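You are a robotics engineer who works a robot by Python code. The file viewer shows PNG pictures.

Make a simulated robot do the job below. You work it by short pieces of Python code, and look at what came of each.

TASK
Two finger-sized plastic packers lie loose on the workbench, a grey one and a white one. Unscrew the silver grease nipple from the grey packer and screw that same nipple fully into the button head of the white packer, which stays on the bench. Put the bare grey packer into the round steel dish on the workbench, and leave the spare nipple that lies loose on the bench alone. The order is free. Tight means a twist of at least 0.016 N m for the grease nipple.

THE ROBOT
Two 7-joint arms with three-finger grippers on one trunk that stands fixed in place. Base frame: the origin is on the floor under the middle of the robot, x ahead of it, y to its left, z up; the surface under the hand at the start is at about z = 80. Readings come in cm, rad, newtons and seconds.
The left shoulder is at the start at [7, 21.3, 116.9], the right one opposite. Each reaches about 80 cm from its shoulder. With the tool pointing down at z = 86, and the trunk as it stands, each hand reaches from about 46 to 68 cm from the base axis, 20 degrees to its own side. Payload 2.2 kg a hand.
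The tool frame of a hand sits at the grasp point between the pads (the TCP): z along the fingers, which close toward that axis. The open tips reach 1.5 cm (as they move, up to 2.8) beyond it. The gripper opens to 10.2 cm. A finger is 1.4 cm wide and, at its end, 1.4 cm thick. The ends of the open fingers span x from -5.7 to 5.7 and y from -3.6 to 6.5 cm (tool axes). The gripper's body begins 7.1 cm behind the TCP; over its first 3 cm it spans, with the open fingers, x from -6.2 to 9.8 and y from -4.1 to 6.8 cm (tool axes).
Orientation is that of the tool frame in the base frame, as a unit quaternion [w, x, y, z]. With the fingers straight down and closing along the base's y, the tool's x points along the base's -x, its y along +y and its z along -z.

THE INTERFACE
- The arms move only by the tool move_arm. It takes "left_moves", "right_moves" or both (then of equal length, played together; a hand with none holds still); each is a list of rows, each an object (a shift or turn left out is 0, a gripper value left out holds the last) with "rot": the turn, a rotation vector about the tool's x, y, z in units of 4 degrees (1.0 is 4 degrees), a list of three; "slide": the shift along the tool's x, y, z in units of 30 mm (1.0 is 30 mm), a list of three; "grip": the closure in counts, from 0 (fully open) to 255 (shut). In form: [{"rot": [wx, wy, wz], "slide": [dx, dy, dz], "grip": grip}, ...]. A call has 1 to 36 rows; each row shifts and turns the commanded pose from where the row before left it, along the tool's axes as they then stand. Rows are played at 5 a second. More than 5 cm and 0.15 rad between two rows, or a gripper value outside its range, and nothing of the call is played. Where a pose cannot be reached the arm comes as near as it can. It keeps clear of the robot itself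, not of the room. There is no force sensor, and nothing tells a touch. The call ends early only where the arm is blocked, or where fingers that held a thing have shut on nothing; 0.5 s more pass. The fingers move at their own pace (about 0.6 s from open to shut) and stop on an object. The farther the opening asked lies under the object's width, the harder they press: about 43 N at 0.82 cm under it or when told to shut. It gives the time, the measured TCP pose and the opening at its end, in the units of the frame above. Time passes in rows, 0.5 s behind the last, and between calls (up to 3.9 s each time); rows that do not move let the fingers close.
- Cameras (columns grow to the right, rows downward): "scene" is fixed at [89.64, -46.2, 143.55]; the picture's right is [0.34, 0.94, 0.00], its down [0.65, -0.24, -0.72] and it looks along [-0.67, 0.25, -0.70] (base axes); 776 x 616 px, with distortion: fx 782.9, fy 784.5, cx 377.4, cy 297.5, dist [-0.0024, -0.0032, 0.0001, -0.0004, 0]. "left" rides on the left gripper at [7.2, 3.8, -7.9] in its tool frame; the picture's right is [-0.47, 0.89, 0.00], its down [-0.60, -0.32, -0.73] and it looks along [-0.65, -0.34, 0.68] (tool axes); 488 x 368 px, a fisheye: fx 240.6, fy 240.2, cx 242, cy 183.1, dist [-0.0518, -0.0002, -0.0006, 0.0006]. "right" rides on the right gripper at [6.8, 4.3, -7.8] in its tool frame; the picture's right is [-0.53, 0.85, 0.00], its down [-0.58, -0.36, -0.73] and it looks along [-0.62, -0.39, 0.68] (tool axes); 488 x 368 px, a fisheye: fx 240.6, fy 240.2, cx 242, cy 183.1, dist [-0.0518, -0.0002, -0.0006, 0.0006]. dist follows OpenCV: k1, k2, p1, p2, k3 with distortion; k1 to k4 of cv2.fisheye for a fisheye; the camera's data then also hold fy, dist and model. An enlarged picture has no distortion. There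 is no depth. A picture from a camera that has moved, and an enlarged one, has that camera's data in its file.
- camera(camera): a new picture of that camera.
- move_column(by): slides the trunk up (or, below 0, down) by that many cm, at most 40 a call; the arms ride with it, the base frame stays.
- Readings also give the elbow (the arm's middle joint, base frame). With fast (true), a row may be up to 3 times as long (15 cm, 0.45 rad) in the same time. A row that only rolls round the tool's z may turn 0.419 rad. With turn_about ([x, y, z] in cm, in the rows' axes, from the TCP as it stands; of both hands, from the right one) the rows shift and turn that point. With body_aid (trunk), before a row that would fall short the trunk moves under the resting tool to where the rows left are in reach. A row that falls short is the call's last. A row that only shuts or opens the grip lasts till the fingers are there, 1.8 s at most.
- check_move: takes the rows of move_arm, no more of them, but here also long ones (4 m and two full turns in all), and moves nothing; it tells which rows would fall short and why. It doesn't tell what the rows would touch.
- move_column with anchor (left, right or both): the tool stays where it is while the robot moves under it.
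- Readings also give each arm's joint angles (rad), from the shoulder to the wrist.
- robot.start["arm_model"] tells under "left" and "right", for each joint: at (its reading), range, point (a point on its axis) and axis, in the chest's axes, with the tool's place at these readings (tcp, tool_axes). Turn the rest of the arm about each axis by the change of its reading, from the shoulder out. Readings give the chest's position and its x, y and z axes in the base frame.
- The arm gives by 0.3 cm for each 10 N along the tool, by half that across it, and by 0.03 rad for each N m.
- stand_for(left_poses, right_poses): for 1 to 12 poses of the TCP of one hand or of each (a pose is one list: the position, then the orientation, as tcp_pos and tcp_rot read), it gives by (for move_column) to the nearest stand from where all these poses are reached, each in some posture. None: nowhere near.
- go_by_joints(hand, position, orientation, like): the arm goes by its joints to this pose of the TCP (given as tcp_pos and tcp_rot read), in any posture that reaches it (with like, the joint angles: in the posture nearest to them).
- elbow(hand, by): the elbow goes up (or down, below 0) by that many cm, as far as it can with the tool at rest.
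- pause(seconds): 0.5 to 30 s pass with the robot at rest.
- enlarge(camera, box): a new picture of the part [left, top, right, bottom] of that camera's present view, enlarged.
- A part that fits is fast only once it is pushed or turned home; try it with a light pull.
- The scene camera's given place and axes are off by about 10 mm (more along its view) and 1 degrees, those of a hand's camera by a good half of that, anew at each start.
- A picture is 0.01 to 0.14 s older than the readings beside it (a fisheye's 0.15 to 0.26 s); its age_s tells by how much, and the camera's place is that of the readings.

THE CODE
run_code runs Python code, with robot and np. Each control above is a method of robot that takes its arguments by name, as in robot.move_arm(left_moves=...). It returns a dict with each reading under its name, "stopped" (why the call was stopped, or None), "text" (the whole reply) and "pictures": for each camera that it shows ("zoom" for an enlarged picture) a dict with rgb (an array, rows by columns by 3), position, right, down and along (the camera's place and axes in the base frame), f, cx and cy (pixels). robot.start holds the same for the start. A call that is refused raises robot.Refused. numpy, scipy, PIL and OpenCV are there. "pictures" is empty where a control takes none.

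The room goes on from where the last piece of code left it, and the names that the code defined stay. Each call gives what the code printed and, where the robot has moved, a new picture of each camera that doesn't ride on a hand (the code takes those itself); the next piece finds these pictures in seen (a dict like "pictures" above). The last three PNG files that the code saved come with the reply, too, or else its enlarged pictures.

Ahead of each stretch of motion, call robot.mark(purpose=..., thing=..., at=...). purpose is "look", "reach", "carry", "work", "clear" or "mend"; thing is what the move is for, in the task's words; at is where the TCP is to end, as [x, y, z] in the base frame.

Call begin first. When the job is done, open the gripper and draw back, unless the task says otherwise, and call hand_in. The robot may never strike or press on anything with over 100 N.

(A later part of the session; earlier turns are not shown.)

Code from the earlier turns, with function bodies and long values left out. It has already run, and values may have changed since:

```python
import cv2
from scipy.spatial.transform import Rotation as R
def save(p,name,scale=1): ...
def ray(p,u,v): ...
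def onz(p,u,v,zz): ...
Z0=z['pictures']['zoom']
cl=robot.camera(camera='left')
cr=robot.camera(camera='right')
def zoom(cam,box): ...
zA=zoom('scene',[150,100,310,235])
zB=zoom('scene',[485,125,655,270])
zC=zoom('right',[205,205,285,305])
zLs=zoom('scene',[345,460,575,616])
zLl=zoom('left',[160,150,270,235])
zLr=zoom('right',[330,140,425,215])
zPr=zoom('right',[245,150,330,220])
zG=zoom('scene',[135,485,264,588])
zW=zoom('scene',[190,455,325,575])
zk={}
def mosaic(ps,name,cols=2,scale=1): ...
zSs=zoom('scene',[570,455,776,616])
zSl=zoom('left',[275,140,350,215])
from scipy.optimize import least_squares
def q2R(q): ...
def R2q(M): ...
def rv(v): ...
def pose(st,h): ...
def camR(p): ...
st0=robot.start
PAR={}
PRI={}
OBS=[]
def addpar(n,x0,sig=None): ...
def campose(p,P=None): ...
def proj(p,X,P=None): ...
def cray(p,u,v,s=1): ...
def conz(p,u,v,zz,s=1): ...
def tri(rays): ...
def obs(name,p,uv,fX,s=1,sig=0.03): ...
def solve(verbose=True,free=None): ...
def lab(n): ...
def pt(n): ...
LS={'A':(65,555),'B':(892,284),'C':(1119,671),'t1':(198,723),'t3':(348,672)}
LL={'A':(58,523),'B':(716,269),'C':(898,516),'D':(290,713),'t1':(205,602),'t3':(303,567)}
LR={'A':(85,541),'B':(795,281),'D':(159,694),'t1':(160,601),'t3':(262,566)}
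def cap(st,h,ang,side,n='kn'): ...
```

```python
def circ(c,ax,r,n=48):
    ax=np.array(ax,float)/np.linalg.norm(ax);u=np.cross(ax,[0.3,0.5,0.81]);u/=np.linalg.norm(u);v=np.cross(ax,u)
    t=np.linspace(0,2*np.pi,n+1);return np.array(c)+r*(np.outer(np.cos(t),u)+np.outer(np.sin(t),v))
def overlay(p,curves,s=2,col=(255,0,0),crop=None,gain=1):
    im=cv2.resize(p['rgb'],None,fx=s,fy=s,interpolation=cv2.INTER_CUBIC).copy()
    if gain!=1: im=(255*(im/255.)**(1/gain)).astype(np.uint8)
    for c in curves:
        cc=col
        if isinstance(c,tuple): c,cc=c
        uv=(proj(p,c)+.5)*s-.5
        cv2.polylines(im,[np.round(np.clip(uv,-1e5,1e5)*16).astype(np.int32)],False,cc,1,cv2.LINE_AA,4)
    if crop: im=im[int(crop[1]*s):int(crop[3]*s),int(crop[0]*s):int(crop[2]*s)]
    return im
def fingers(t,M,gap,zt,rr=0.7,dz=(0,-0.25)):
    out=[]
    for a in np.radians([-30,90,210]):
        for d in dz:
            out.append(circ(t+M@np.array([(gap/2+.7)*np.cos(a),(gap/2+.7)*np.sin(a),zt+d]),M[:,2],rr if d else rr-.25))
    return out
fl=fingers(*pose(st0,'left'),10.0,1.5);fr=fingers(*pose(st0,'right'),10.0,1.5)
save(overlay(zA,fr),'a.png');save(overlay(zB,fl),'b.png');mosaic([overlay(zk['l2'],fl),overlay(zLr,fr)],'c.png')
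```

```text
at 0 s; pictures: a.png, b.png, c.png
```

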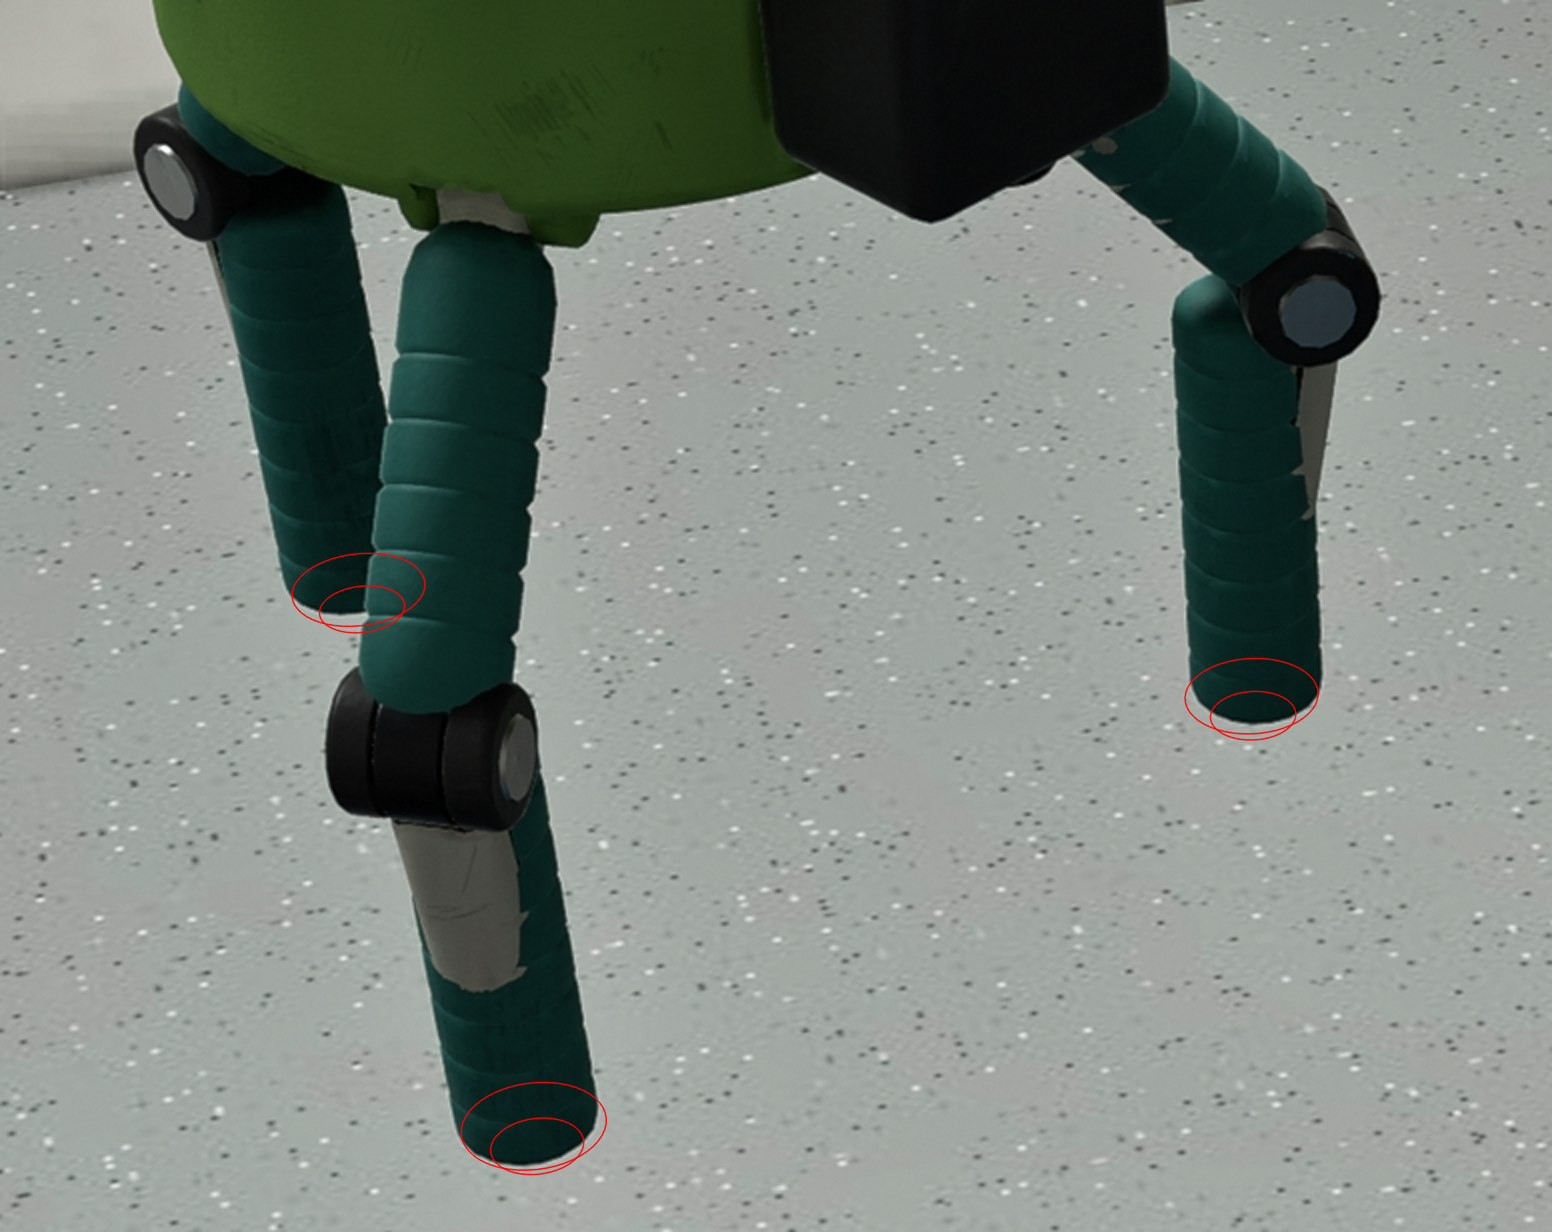

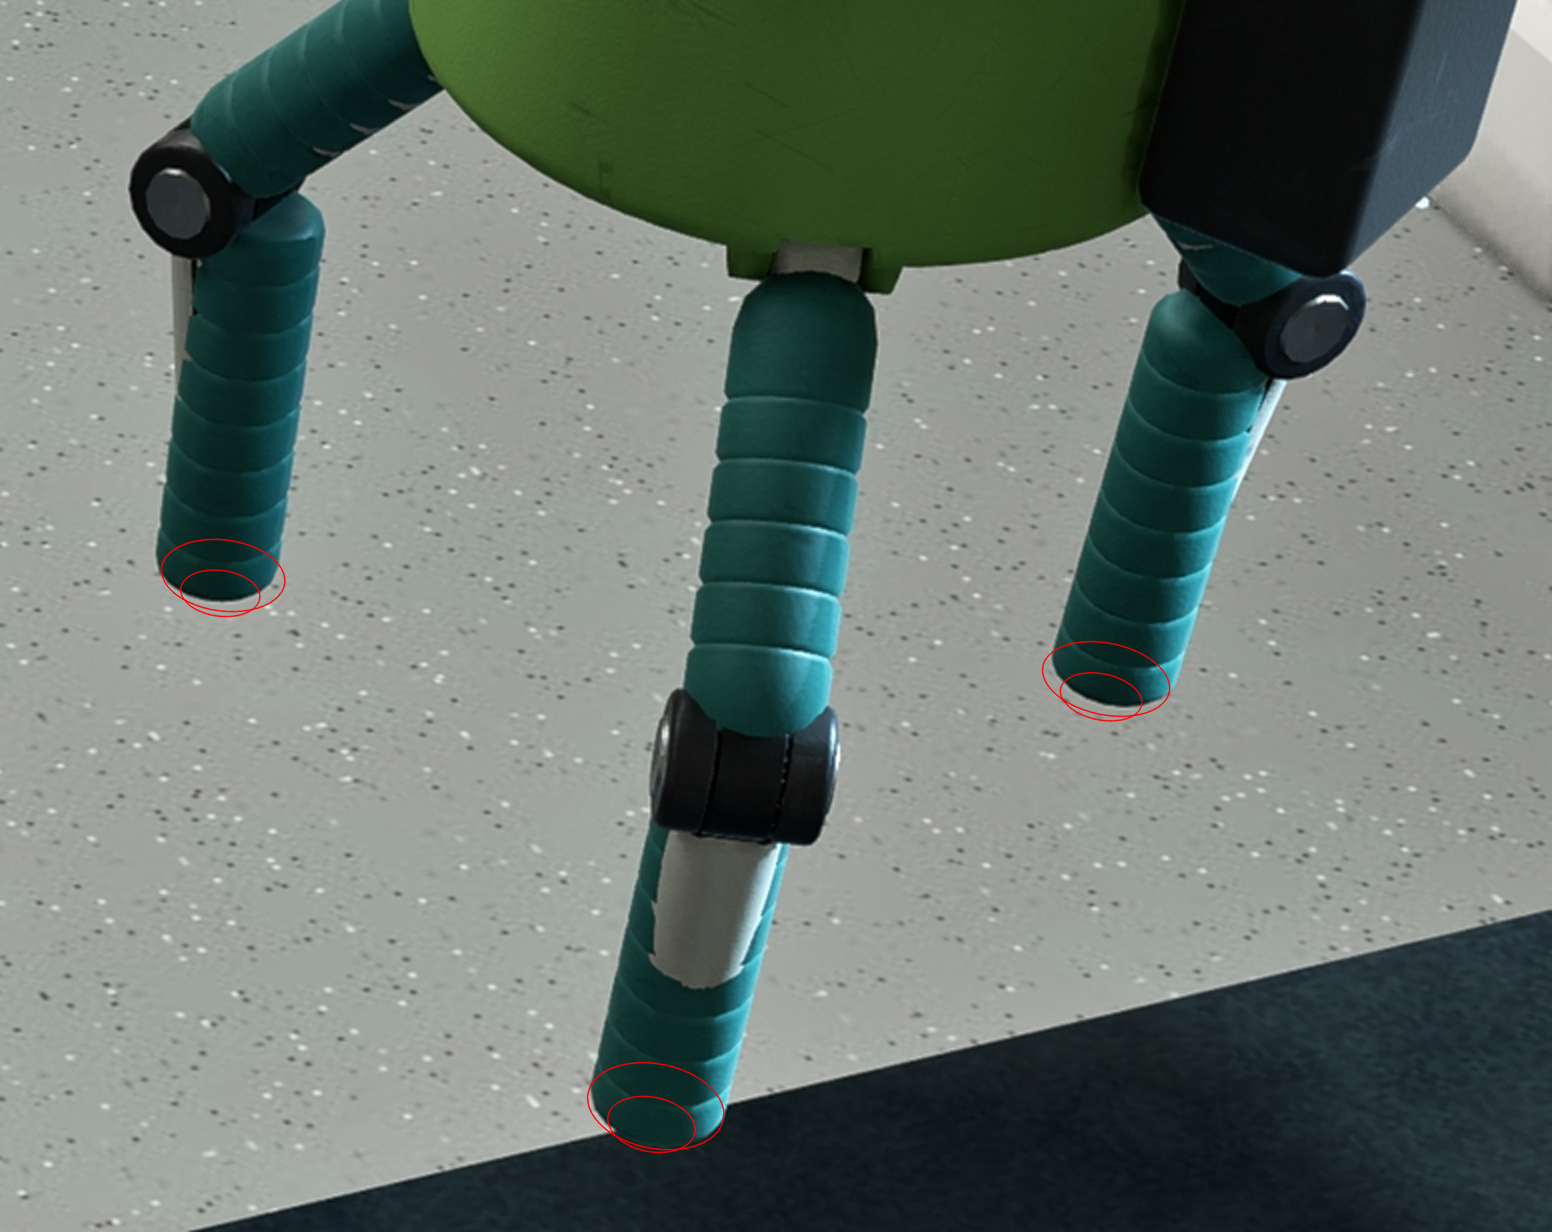

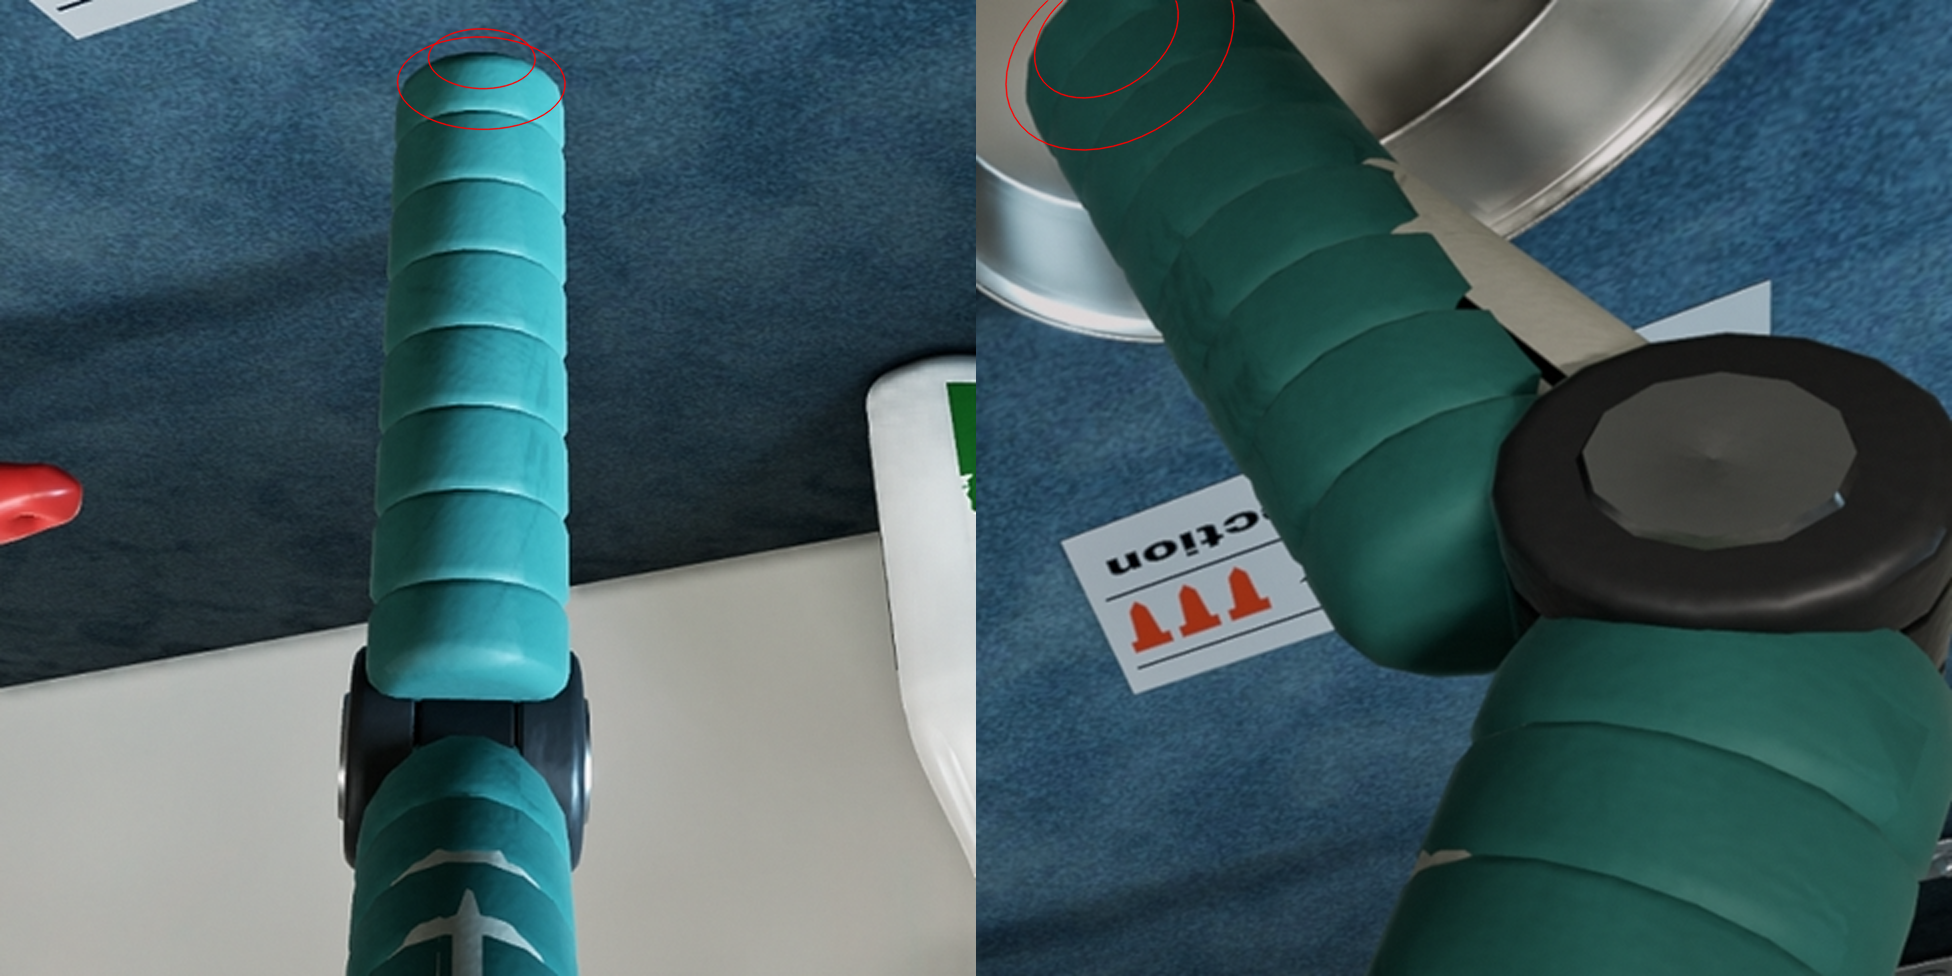

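```python
PRI['kn']=(np.array([6.5,.85,-3.5]),np.array([.5,.2,.05])); solve(False); print(PAR['zb'],PAR['gball'],PAR['spball'],PAR['scene'],PAR['left'],PAR['right'])
zb=PAR['zb'][0]
gt=conz(zPr,126,477,zb+.68,2); gf=conz(zG,610,738,zb+.82,1.5)
wt=conz(zPr,362,276,zb+.9,2); wf=conz(zG,1060,648,zb+.95,1.5)
print(gt,gf,np.linalg.norm(gf-gt),wt,wf,np.linalg.norm(wf-wt))
def unit(v): v=np.array(v,float); return v/np.linalg.norm(v)
GREY=[(-6.75,.665),(-.5,.665),(-.5,.82),(0,.78),(0,.39),(.33,.39),(1.05,.325)]
WHITE=[(-9.65,.9),(-5.6,.9),(-5.6,.7),(-3.7,.7),(-2.7,1.1),(-.9,1.1),(-.4,.8),(-.08,.8),(0,.72),(0,.32)]
def model(f,a,prof): return [circ(f+a*s,a,r) for s,r in prof]
ga=unit(gf-gt);wa=unit(wf-wt)
cv=model(gf,ga,GREY)+model(wf,wa,WHITE)
save(overlay(zW,cv),'a.png');save(overlay(zPr,cv,3),'b.png');save(overlay(zG,cv),'c.png')
print(ga,wa,(PAR['gball']-gf)@ga)
zD=zoom('scene',[285,295,470,440]);zD['cam']='scene'
```

```text
[80.017] [ 55.229 -45.765  80.839] [ 56.467 -38.012  80.349] [ 1.735 -0.115  0.963  0.014  0.013 -0.016] [ 0.114 -0.219  0.193 -0.003 -0.007 -0.005] [ 0.098 -0.269  0.211  0.004 -0.003  0.005]
[ 47.183 -45.787  80.697] [ 54.316 -45.77   80.837] 7.134556428695126 [ 45.115 -40.637  80.917] [ 54.902 -41.585  80.967] 9.832296806285372
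[1.    0.002 0.02 ] [ 0.995 -0.096  0.005] 0.9119418023092195
at 0 s; pictures: a.png, b.png, c.png
```

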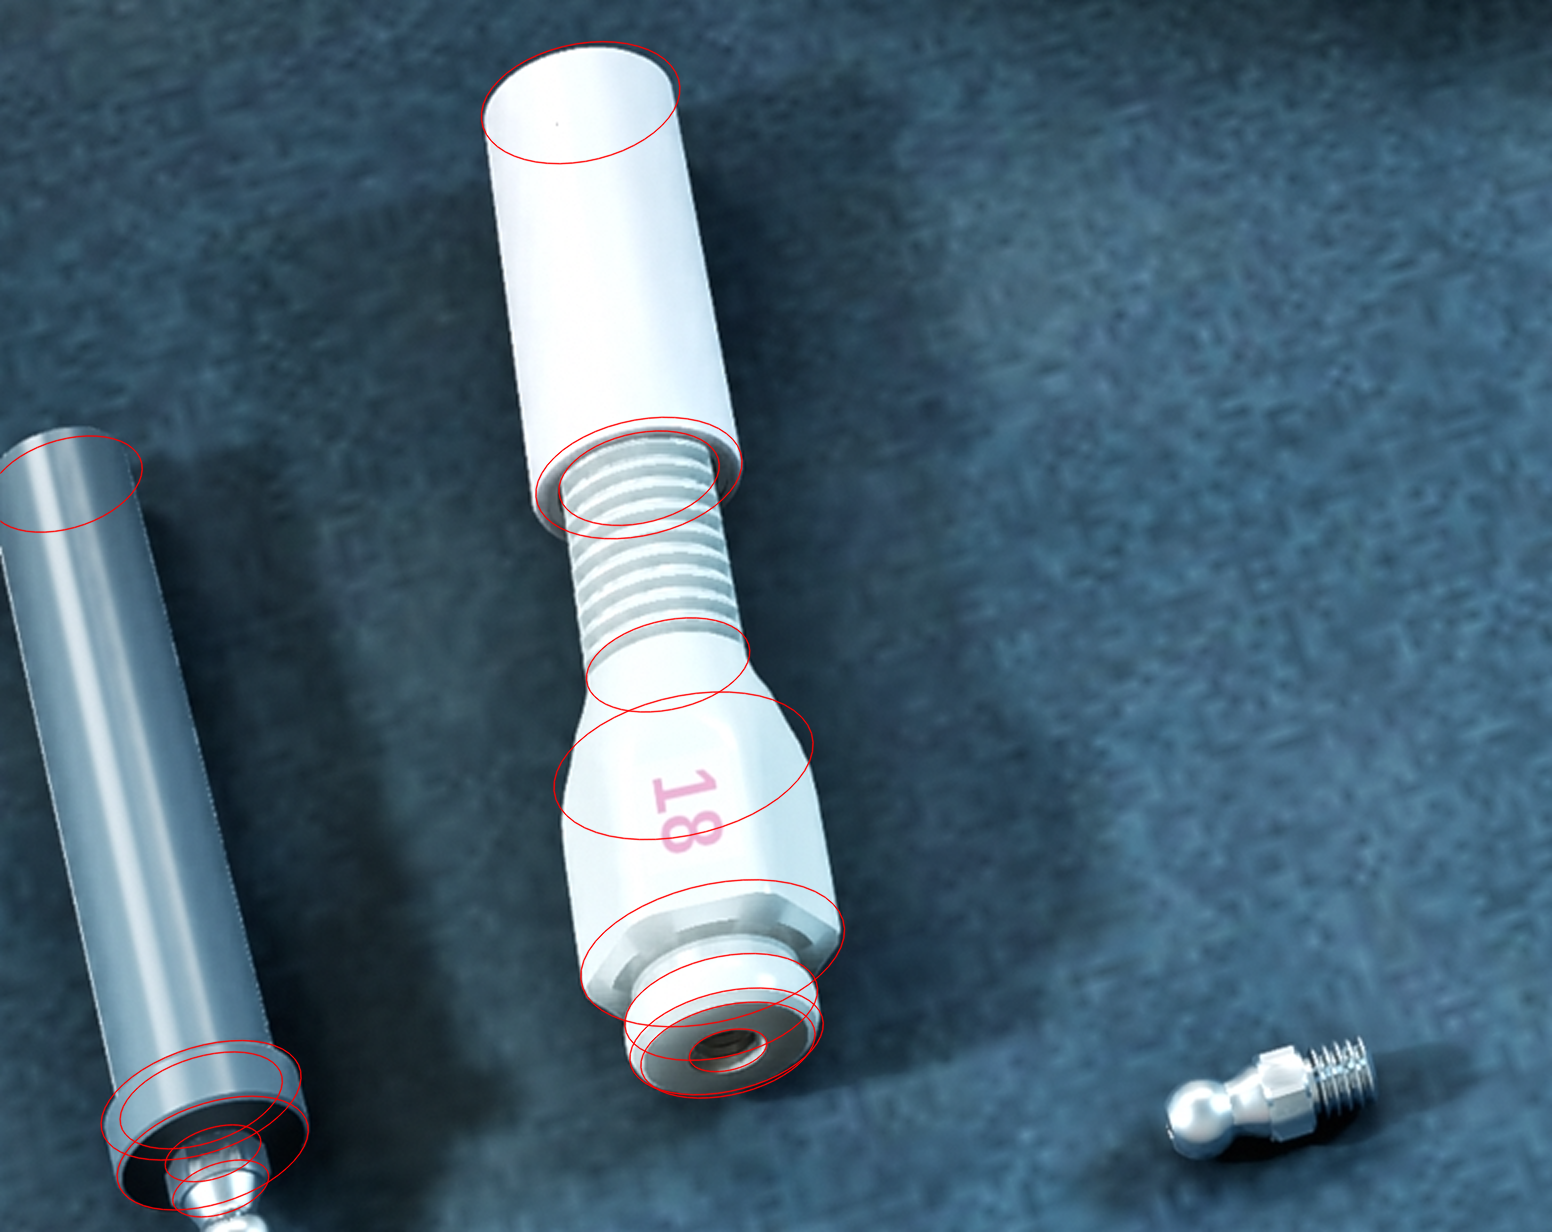

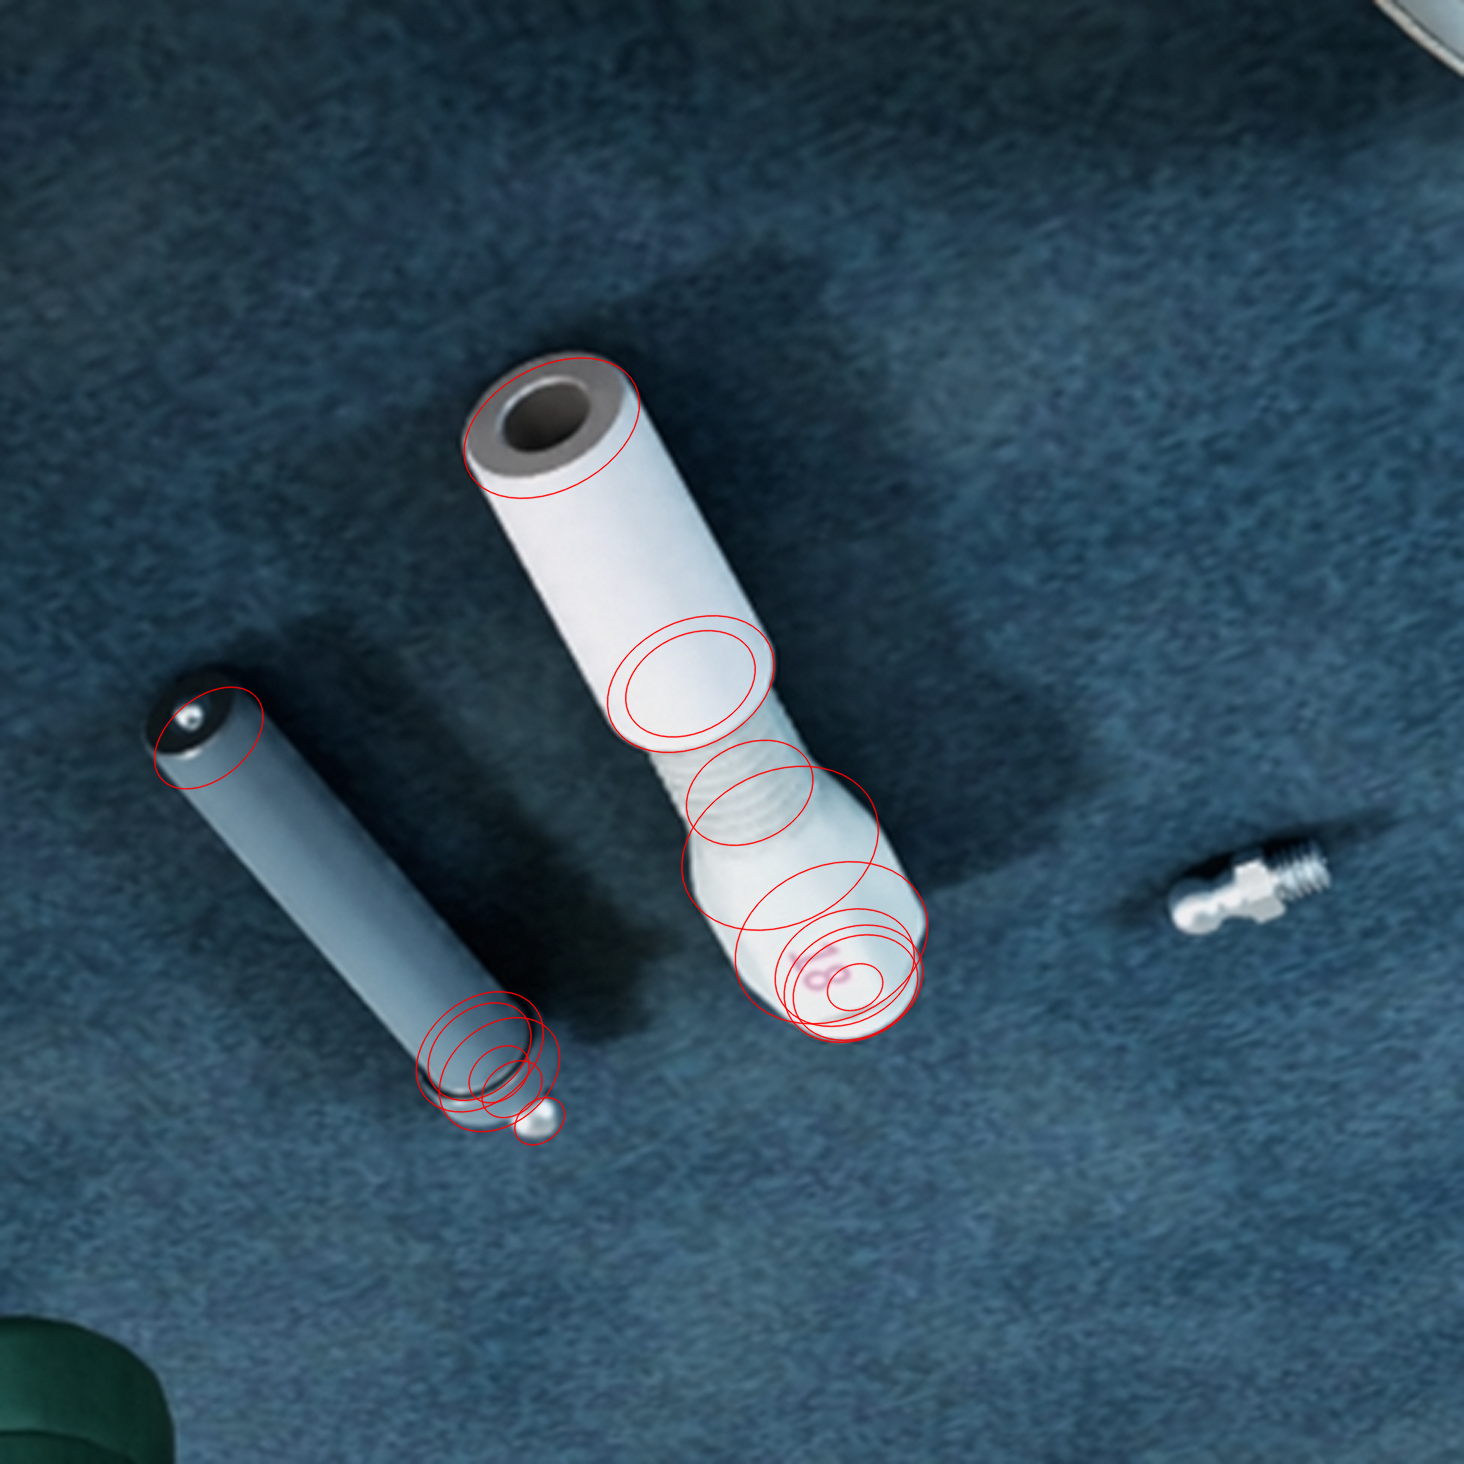

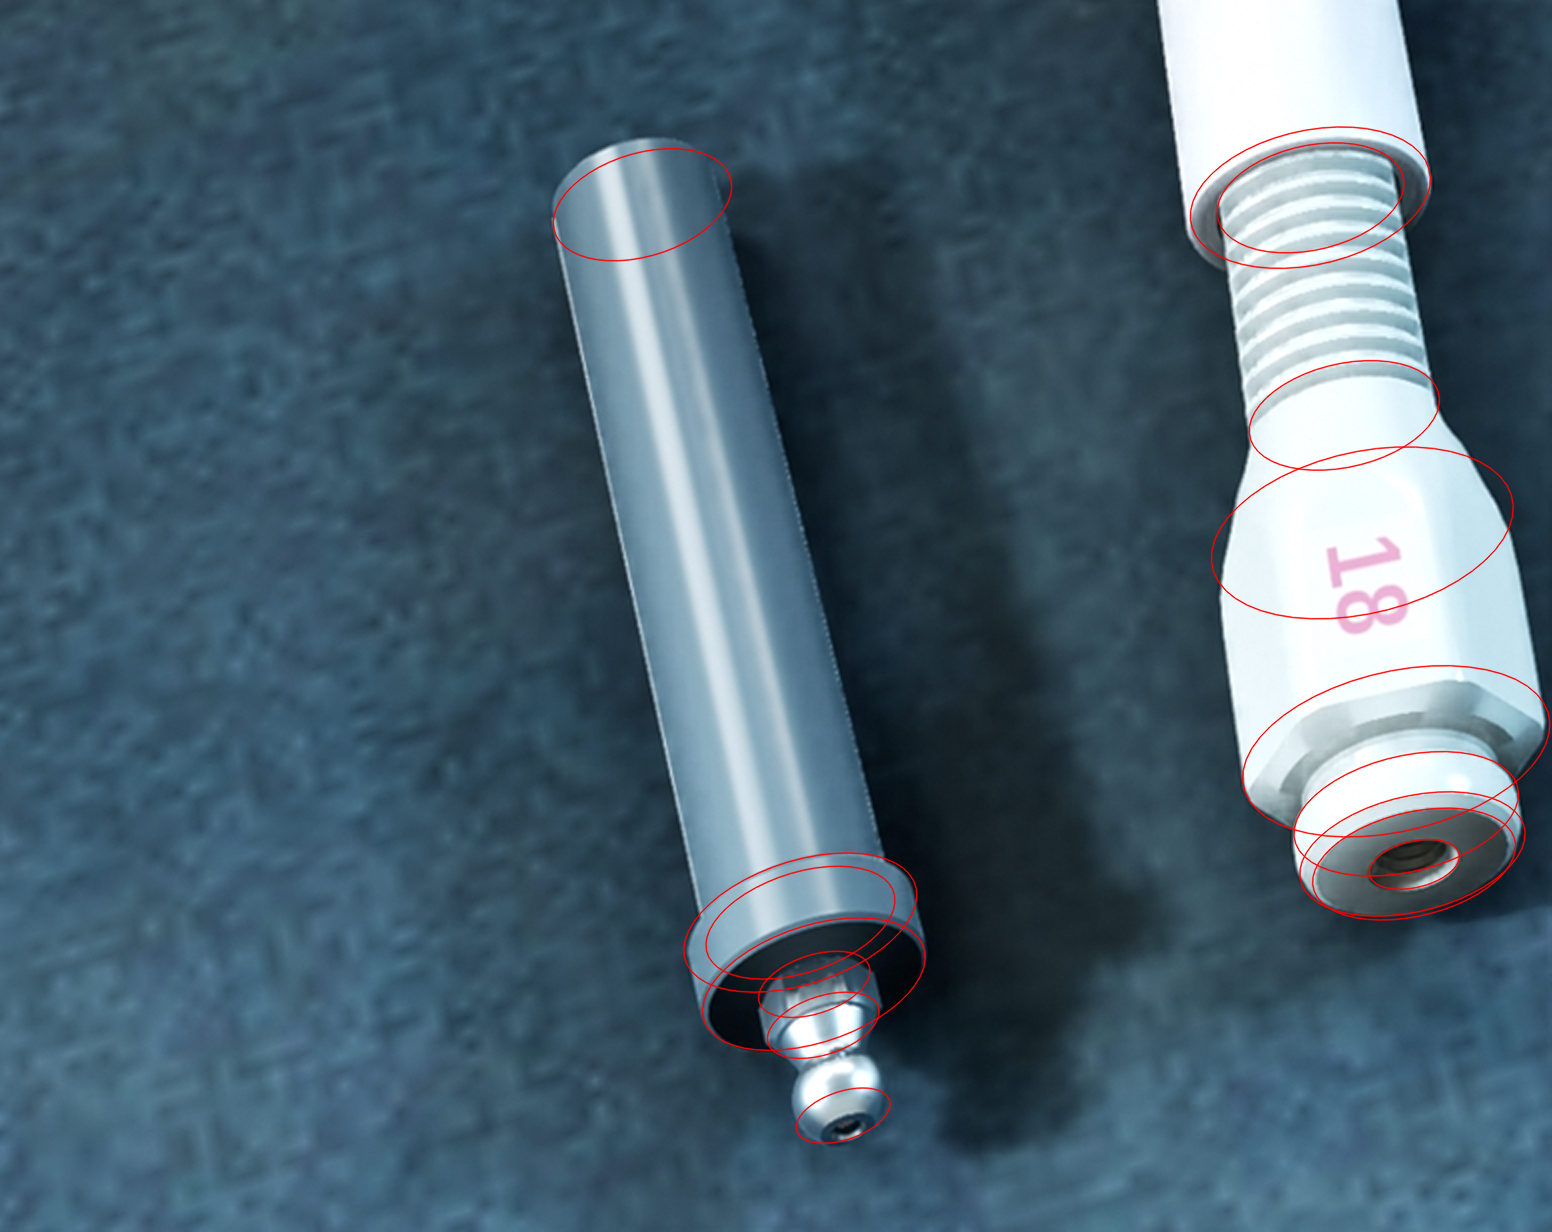

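```python
GREY=[(-7.0,.65),(-.5,.65),(-.5,.8),(0,.78),(0,.39),(.31,.39),(.91,.325)]
WHITE=[(-9.7,.88),(-5.5,.9),(-5.5,.7),(-3.55,.7),(-2.4,1.08),(-.85,1.08),(-.42,.8),(-.08,.8),(0,.72),(0,.32)]
zDr=zoom('right',[305,50,420,160]);zDr['cam']='right'
mosaic([zD,zDr],'a.png')
AM=robot.start['arm_model']
def rod(ax,a):
    K=np.array([[0,-ax[2],ax[1]],[ax[2],0,-ax[0]],[-ax[1],ax[0],0]]);return np.eye(3)+np.sin(a)*K+(1-np.cos(a))*K@K
AMn={h:dict(at=np.array(m['at']),pt=np.array(m['point']),ax=np.array([unit(a) for a in m['axis']]),tcp=np.array(m['tcp']),T=R.from_matrix(np.array(m['tool_axes']).T).as_matrix(),rg=np.array(m['range'])) for h,m in AM.items()}
def fk(h,q,cz=117.02):
    m=AMn[h];M=np.eye(3);t=np.array([0,0,cz]);P=[];A=[]
    for i in range(7):
        P.append(M@m['pt'][i]+t);A.append(M@m['ax'][i])
        Ri=rod(m['ax'][i],q[i]-m['at'][i]); t=t+M@(m['pt'][i]-Ri@m['pt'][i]); M=M@Ri
    return M@m['tcp']+t,M@m['T'],np.array(P),np.array(A)
def ik(h,p,M,q0,cz=117.02,it=60,ns=0.0):
    q=np.array(q0,float);rg=AMn[h]['rg']
    for k in range(it):
        t,T,P,A=fk(h,q,cz); e=np.r_[(p-t)/30,cv2.Rodrigues(M@T.T)[0].ravel()]
        if np.abs(e).max()<1e-4 and (ns==0 or k>it-15): break
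        J=np.r_[np.cross(A,t-P).T/30,A.T]; Ji=J.T@np.linalg.inv(J@J.T+1e-3*np.eye(6)); dq=Ji@e
        if ns and k<it-15:
            u=(q-rg.mean(1))/(rg[:,1]-rg[:,0])*2; u[6]=0; dq+=-(np.eye(7)-Ji@J)@(u**3)*ns
        q=np.clip(q+dq*min(1,.3/max(np.abs(dq).max(),1e-9)),rg[:,0],rg[:,1])
    return q,np.abs(e).max()
def frame(zax,xax):
    zax=unit(zax);x=unit(np.array(xax,float)-zax*(zax@np.array(xax,float)));return np.stack([x,np.cross(zax,x),zax],1)
def track(h,poses,q,cz=117.02):
    out=[]
    for p,M in poses:
        q,e=ik(h,p,M,q,cz,30,0.1);out.append((q,e))
    return out
def interp(p0,M0,p1,M1,n,w=None):
    w=R.from_matrix(M1@M0.T).as_rotvec() if w is None else np.array(w,float)
    return [(p0+(p1-p0)*s,rv(w*s)@M0) for s in np.linspace(0,1,n+1)[1:]]
qr0=np.array(st0['right_joint angles']);ql0=np.array(st0['left_joint angles'])
pr0,Mr0=pose(st0,'right');pl0,Ml0=pose(st0,'left')
for yaw in (0,np.pi,-np.pi):
    o=track('right',interp(pr0,Mr0,np.array([50.3,-46,83]),None,15,[0,0,yaw]),qr0)
    print(yaw,o[-1],fk('right',o[-1][0])[2][3])
```

```text
0 (array([-1.152,  2.349,  0.316,  1.192,  2.358, -0.827, -0.08 ]), np.float64(0.11885824440982162)) [ 28.029 -42.187 123.393]
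3.141592653589793 (array([-1.152,  2.248,  0.518,  1.199,  2.153, -0.919, -3.002]), np.float64(0.20435001938180855)) [ 26.294 -43.941 122.877]
-3.141592653589793 (array([-1.152,  2.405,  0.219,  1.183,  2.488, -0.794,  2.997]), np.float64(0.09486126122388897)) [ 28.929 -41.132 123.713]
at 0 s; pictures: a.png
```

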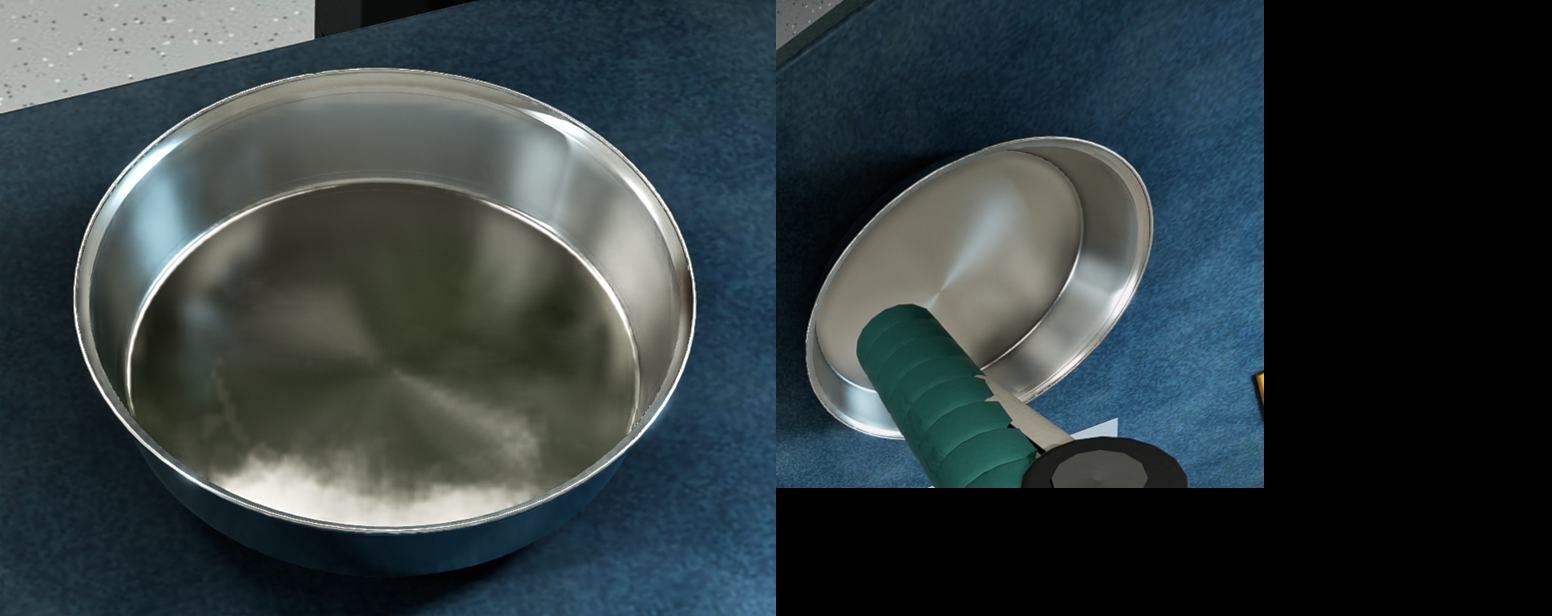

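```python
rs=[cray(zD,*uv) for uv in [(74,300),(696,300),(380,68),(380,533),(160,133),(600,470)]]+[cray(zDr,u-776,v) for u,v in [(1050,136),(1154,220),(806,350),(890,439),(1080,360)]]
def rr(x): return [np.linalg.norm((o+d*(x[2]-o[2])/d[2])[:2]-x[:2])-x[3] for o,d in rs]
r=least_squares(rr,[40,-25,84,7.5]);print('dish',r.x,np.round(r.fun,2)); DISH=r.x
print(tri([cray(zD,384,367),cray(zDr,941-776,290)]))
def rows_from(p,M,poses,grips=None):
    out=[]
    for i,(p1,M1) in enumerate(poses):
        r={'rot':[float(x) for x in np.degrees(R.from_matrix(M.T@M1).as_rotvec())/4],'slide':[float(x) for x in M.T@(p1-p)/3]}
        if grips is not None and grips[i] is not None: r['grip']=int(round(grips[i]))
        out.append(r);p,M=p1,M1
    return out
for yaw in (0,np.pi,-np.pi):
    c=robot.check_move(right_moves=rows_from(pr0,Mr0,interp(pr0,Mr0,np.array([50.3,-46,83]),None,24,[0,0,yaw])))
    print(yaw,c)
```

```text
dish [ 40.019 -24.985  84.097   7.478] [-0.05  0.03 -0.01  0.01  0.06  0.   -0.02  0.05 -0.04  0.08 -0.11]
(array([ 40.051, -24.914,  81.066]), array([0.012, 0.012]))
0 {'stopped': None, 'text': 'every row is in reach', 'every row is in reach': '', 'pictures': {}}
3.141592653589793 {'stopped': None, 'text': 'every row is in reach', 'every row is in reach': '', 'pictures': {}}
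-3.141592653589793 {'stopped': None, 'text': 'every row is in reach', 'every row is in reach': '', 'pictures': {}}
at 0 s; pictures: scene
```

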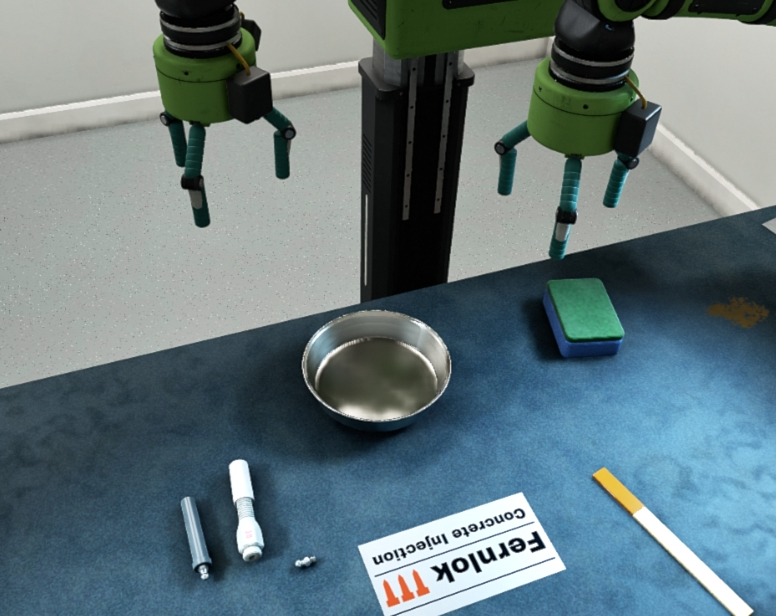

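```python
def workpose(az=90,el=50,roll=35,tail=(45.2,-40.6)):
    az,el,roll=np.radians([az,el,roll])
    a=np.array([np.cos(el)*np.cos(az),np.cos(el)*np.sin(az),np.sin(el)])
    n=np.array([-np.sin(el)*np.cos(az),-np.sin(el)*np.sin(az),np.cos(el)])
    n=rv(-a*roll)@n
    face=np.array([tail[0],tail[1],80+.88*np.cos(el)])+9.7*a
    Mr=frame(-n,a); pr=face-Mr@np.array([3.9,.6,1.9])
    return face,a,pr,Mr
rng=np.random.default_rng(0)
def sols(h,p,M,n=60,cz=117.02):
    rg=AMn[h]['rg'];S=[]
    for k in range(n):
        q,e=ik(h,p,M,rng.uniform(rg[:,0],rg[:,1]),cz,80)
        if e<1e-3: S.append(np.r_[q,fk(h,q,cz)[2][3]])
    S=np.array(S); 
    return S[np.lexsort((S[:,9],S[:,5]>0))] if len(S) else S
Mg=frame([0,0,-1],[1,0,0])
print('grasp');print(sols('right',np.array([50.4,-45.3,82.9]),Mg,40).round(2))
face,a,prw,Mrw=workpose();print(face,a,prw,Mrw)
print('work R');print(sols('right',prw,Mrw,40).round(2))
print('work L');print(sols('left',face+2.75*a,frame(-a,[1,0,0]),40).round(2))
```

```text
grasp
[[  0.75   0.22   0.58   1.2   -0.26  -1.92   2.48  28.52 -29.31  97.25]
 [  1.1   -0.06   1.26   1.2   -1.03  -1.63   2.09  34.32 -22.39 103.97]
 [  1.33  -0.08   1.64   1.2   -1.38  -1.4    2.    36.36 -21.67 109.55]
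 [  1.82   0.21   2.56   1.2   -2.41  -0.81   2.22  35.81 -29.29 121.98]
 [  0.85   0.09   0.81   1.19   2.59   1.86  -0.83  30.71 -26.19  98.79]
 [  0.86   0.08   0.84   1.19   2.56   1.84  -0.84  30.95 -25.88  99.03]
 [  0.63   0.67  -0.12   1.19  -2.52   1.83  -0.14  23.42 -39.69  99.38]
 [  0.66   0.76  -0.3    1.19  -2.35   1.76  -0.06  22.85 -41.61 101.04]
 [  1.22  -0.08   1.47   1.19   1.92   1.51  -1.11  35.56 -21.73 106.92]
 [  1.32   1.06  -1.62   1.19  -1.59   1.27   0.14  23.69 -46.21 112.53]
 [  1.35   1.06  -1.68   1.19  -1.56   1.25   0.14  23.81 -46.2  112.93]
 [  1.68   0.98  -2.25   1.19  -1.27   1.05   0.11  25.64 -45.21 117.28]
 [  1.72   0.1    2.34   1.19   1.06   0.94  -1.06  36.78 -26.26 119.58]
 [  1.82   0.89  -2.57   1.19  -1.04   0.93   0.04  27.15 -43.79 119.75]
 [  1.77   0.15   2.45   1.19   0.91   0.87  -1.    36.38 -27.66 120.84]
 [  1.82   0.22   2.57   1.19   0.73   0.81  -0.92  35.8  -29.33 121.98]
 [  1.82   0.22   2.57   1.19   0.73   0.81  -0.92  35.8  -29.33 121.98]]
[ 45.2   -34.365  87.996] [0.    0.643 0.766] [ 43.619 -37.8    85.788] [[-0.     0.819  0.574]
 [ 0.643 -0.439  0.628]
 [ 0.766  0.369 -0.527]]
work R
[[  0.19   0.23   0.86   1.66   1.09  -1.89   1.39  14.38 -30.42  89.08]
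 [  0.13   0.29   0.8    1.66   1.17  -1.81   1.43  12.75 -31.83  89.19]
 [  0.3    0.16   0.97   1.66   0.94  -2.01   1.31  17.17 -28.33  89.36]
 [ -0.45   1.21   0.12   1.66   2.28  -0.75   1.26   5.07 -49.66 106.47]
 [  1.42   0.12   2.12   1.66  -0.94  -2.01  -0.03  36.07 -27.42 111.02]
 [ -0.46   1.43  -0.1    1.66   2.73  -0.6    0.95   7.62 -51.17 111.83]
 [ -0.39   1.48  -0.21   1.66   2.85  -0.59   0.87   8.34 -51.32 112.94]
 [  1.59   0.25   2.3    1.66  -1.18  -1.81  -0.15  35.73 -30.85 115.75]
 [ -0.91   1.71   0.08   1.66  -2.86  -0.58   0.43  12.35 -51.14 117.56]
 [  1.85   0.53   2.57   1.66  -1.52  -1.43  -0.24  32.   -37.81 121.61]
 [  0.17   0.26   0.84   1.66  -2.02   1.86  -1.73  13.69 -31.01  89.11]
 [  0.05   0.37   0.71   1.66  -1.86   1.7   -1.67  10.55 -34.    89.73]
 [ -0.     0.43   0.66   1.66  -1.78   1.62  -1.65   9.2  -35.5   90.33]
 [ -0.45   1.22   0.11   1.66  -0.84   0.74  -1.89   5.16 -49.75 106.69]
 [  0.56   1.55  -1.24   1.66  -0.1    0.57  -2.42   9.61 -51.42 114.61]
 [  0.96   1.55  -1.64   1.66  -0.08   0.57  -2.44   9.77 -51.42 114.8 ]
 [  1.36   1.55  -2.05   1.66  -0.05   0.57  -2.46   9.94 -51.42 115.01]
 [  1.57   0.23   2.27   1.66   1.99   1.84   3.    35.87 -30.32 115.1 ]
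 [  1.57   0.23   2.27   1.66   1.99   1.84   3.    35.86 -30.34 115.12]
 [  1.85   1.53  -2.57   1.66   0.     0.57  -2.5   10.31 -51.4  115.45]
 [  1.85   1.53  -2.57   1.66   0.     0.57  -2.5   10.31 -51.4  115.45]
 [ -1.08   1.63   0.33   1.66   0.07   0.57  -2.55  10.78 -51.37 115.97]
 [  1.61   0.27   2.32   1.66   1.94   1.78   2.98  35.59 -31.33 116.27]
 [ -1.04   2.19  -0.28   1.66   1.15   0.93   3.    22.93 -46.34 123.26]
 [ -1.06   2.24  -0.31   1.66   1.21   0.98   2.98  24.04 -45.55 123.43]]
work L
[]
at 0 s; pictures: none, as the robot has not moved
```

```python
RZ60=rv([0,0,np.radians(60)])   # rod frame in tool frame: x = head direction, -y = single finger side
def workpose(az=100,el=45,roll=15,tail=(52,-34)):
    az,el,roll=np.radians([az,el,roll])
    a=np.array([np.cos(el)*np.cos(az),np.cos(el)*np.sin(az),np.sin(el)])
    n=np.array([-np.sin(el)*np.cos(az),-np.sin(el)*np.sin(az),np.cos(el)])
    n=rv(-a*roll)@n
    face=np.array([tail[0],tail[1],80+.88*np.cos(el)])+9.7*a
    F=frame(-n,a); pr=face-F@np.array([3.9,-.6,1.9])
    return face,a,pr,F@RZ60.T
def tipz(gap):
    rk=gap/2+1.4; return -7.45+np.sqrt(5.25**2-(rk-3.05)**2)+5.0
def handpts(p,M,gap):
    S=[];zt=tipz(gap)
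    for an in np.radians([-30,90,210]):
        e=np.array([np.cos(an),np.sin(an),0])
        for zz in np.linspace(zt-.5,zt-5,6): S.append(np.r_[e*(gap/2+.7)+[0,0,zz],.8])
        for s in np.linspace(0,1,5): S.append(np.r_[e*((gap/2+1.4)*(1-s)+3.05*s)+[0,0,(zt-5)*(1-s)-7.45*s],1.1])
    for an in np.linspace(0,2*np.pi,13)[:-1]:
        for zz in (-7.6,-10,-13,-16,-20): S.append([3.9*np.cos(an),3.9*np.sin(an),zz,.6])
    e=np.array([np.cos(.53),np.sin(.53),0]);t=np.array([-e[1],e[0],0])
    for r_ in (6,10.3):
        for w in (-2,2):
            for zz in (-7.1,-12): S.append(np.r_[e*r_+t*w+[0,0,zz],.3])
    S=np.array(S);return p+S[:,:3]@M.T,S[:,3]
def dishclear(p,M,gap):
    X,r=handpts(p,M,gap);d=np.hypot(np.linalg.norm(X[:,:2]-DISH[:2],axis=1)-7.5,np.maximum(X[:,2]-84.1,0))-r
    return d.min(),(X[:,2]-r).min()-80
for tail in [(50,-36),(52,-34),(52,-31),(53,-28)]:
  for az in (95,105):
    for el in (45,52):
        face,a,prw,Mrw=workpose(az,el,15,tail)
        pl=face+2.75*a;Ml=frame(-a,[-1,0,0])
        ql,e=ik('left',pl,Ml,ql0,it=150,ns=.2)
        qr,e2=ik('right',prw,Mrw,[.9,1,-1,1.4,1.8,-1.2,0],it=150,ns=.2)
        cl_=np.min([dishclear(pl,Ml@rv([0,0,t]),2) for t in np.linspace(0,6.28,25)],0)
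        print(tail,az,el,'L',ql.round(2),round(e,3),cl_.round(1),'R',qr.round(2),round(e2,3),np.round(dishclear(prw,Mrw,2.8),1))
```

```text
(50, -36) 95 45 L [ 1.25 -0.22 -1.54  0.94 -1.54  0.74 -2.12] 0.0 [2.2 5.8] R [ 0.48  0.95 -0.38  1.29  1.8  -1.39  0.45] 0.0 [2.2 2.7]
(50, -36) 95 52 L [ 1.32 -0.35 -1.55  0.76 -1.52  0.87 -2.12] 0.0 [3.2 6.7] R [ 0.49  0.89 -0.3   1.14  1.85 -1.5   0.37] 0.0 [2.6 2.9]
(50, -36) 105 45 L [ 1.26 -0.17 -1.6   1.15 -1.89  0.69 -1.71] 0.0 [1.8 5.8] R [ 0.63  0.93 -0.53  1.14  1.85 -1.52  0.27] 0.0 [1.9 2.7]
(50, -36) 105 52 L [ 1.34 -0.29 -1.62  0.99 -1.75  0.8  -1.8 ] 0.0 [2.8 6.7] R [ 0.67  0.86 -0.47  0.96  1.88 -1.64  0.19] 0.0 [2.3 2.9]
(52, -34) 95 45 L [ 1.26 -0.18 -1.51  0.9  -1.49  0.77 -2.21] 0.0 [3.1 5.8] R [ 0.56  0.9  -0.44  1.25  1.77 -1.38  0.48] 0.0 [2.9 2.7]
(52, -34) 95 52 L [ 1.33 -0.31 -1.53  0.73 -1.48  0.89 -2.21] 0.0 [3.9 6.7] R [ 0.56  0.83 -0.35  1.11  1.81 -1.48  0.4 ] 0.0 [3.2 2.9]
(52, -34) 105 45 L [ 1.27 -0.12 -1.58  1.14 -1.82  0.68 -1.81] 0.0 [2.3 5.8] R [ 0.7   0.87 -0.56  1.1   1.81 -1.51  0.3 ] 0.0 [2.4 2.7]
(52, -34) 105 52 L [ 1.34 -0.24 -1.6   0.98 -1.7   0.81 -1.88] 0.0 [3.3 6.7] R [ 0.73  0.8  -0.49  0.91  1.83 -1.63  0.21] 0.0 [2.7 2.9]
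(52, -31) 95 45 L [ 1.25 -0.06 -1.51  1.05 -1.52  0.77 -2.16] 0.0 [3.2 5.8] R [ 0.55  0.89 -0.47  1.34  1.75 -1.33  0.57] 0.0 [2.  2.7]
(52, -31) 95 52 L [ 1.33 -0.17 -1.54  0.93 -1.51  0.88 -2.13] 0.0 [3.8 6.7] R [ 0.53  0.82 -0.36  1.22  1.8  -1.42  0.48] 0.0 [2.2 2.9]
(52, -31) 105 45 L [ 1.25 -0.02 -1.56  1.27 -1.86  0.7  -1.78] 0.0 [2.4 5.8] R [ 0.67  0.86 -0.58  1.2   1.8  -1.46  0.38] 0.0 [1.4 2.7]
(52, -31) 105 52 L [ 1.35 -0.12 -1.6   1.14 -1.74  0.82 -1.83] 0.0 [3.2 6.7] R [ 0.68  0.8  -0.5   1.04  1.84 -1.56  0.3 ] 0.0 [1.6 2.9]
(53, -28) 95 45 L [ 1.25  0.02 -1.49  1.11 -1.5   0.79 -2.2 ] 0.0 [4.5 5.8] R [ 0.59  0.84 -0.52  1.37  1.71 -1.29  0.63] 0.0 [2.7 2.7]
(53, -28) 95 52 L [ 1.33 -0.08 -1.53  1.01 -1.5   0.89 -2.15] 0.0 [4.9 6.7] R [ 0.55  0.78 -0.4   1.26  1.77 -1.37  0.54] 0.0 [2.9 2.9]
(53, -28) 105 45 L [ 1.25  0.07 -1.54  1.32 -1.83  0.72 -1.83] 0.0 [3.5 5.8] R [ 0.7   0.81 -0.61  1.23  1.77 -1.42  0.44] 0.0 [2.2 2.7]
(53, -28) 105 52 L [ 1.34 -0.03 -1.58  1.21 -1.74  0.82 -1.86] 0.0 [4.  6.7] R [ 0.69  0.75 -0.52  1.08  1.82 -1.52  0.36] 0.0 [2.4 2.9]
at 0 s; pictures: none, as the robot has not moved
```

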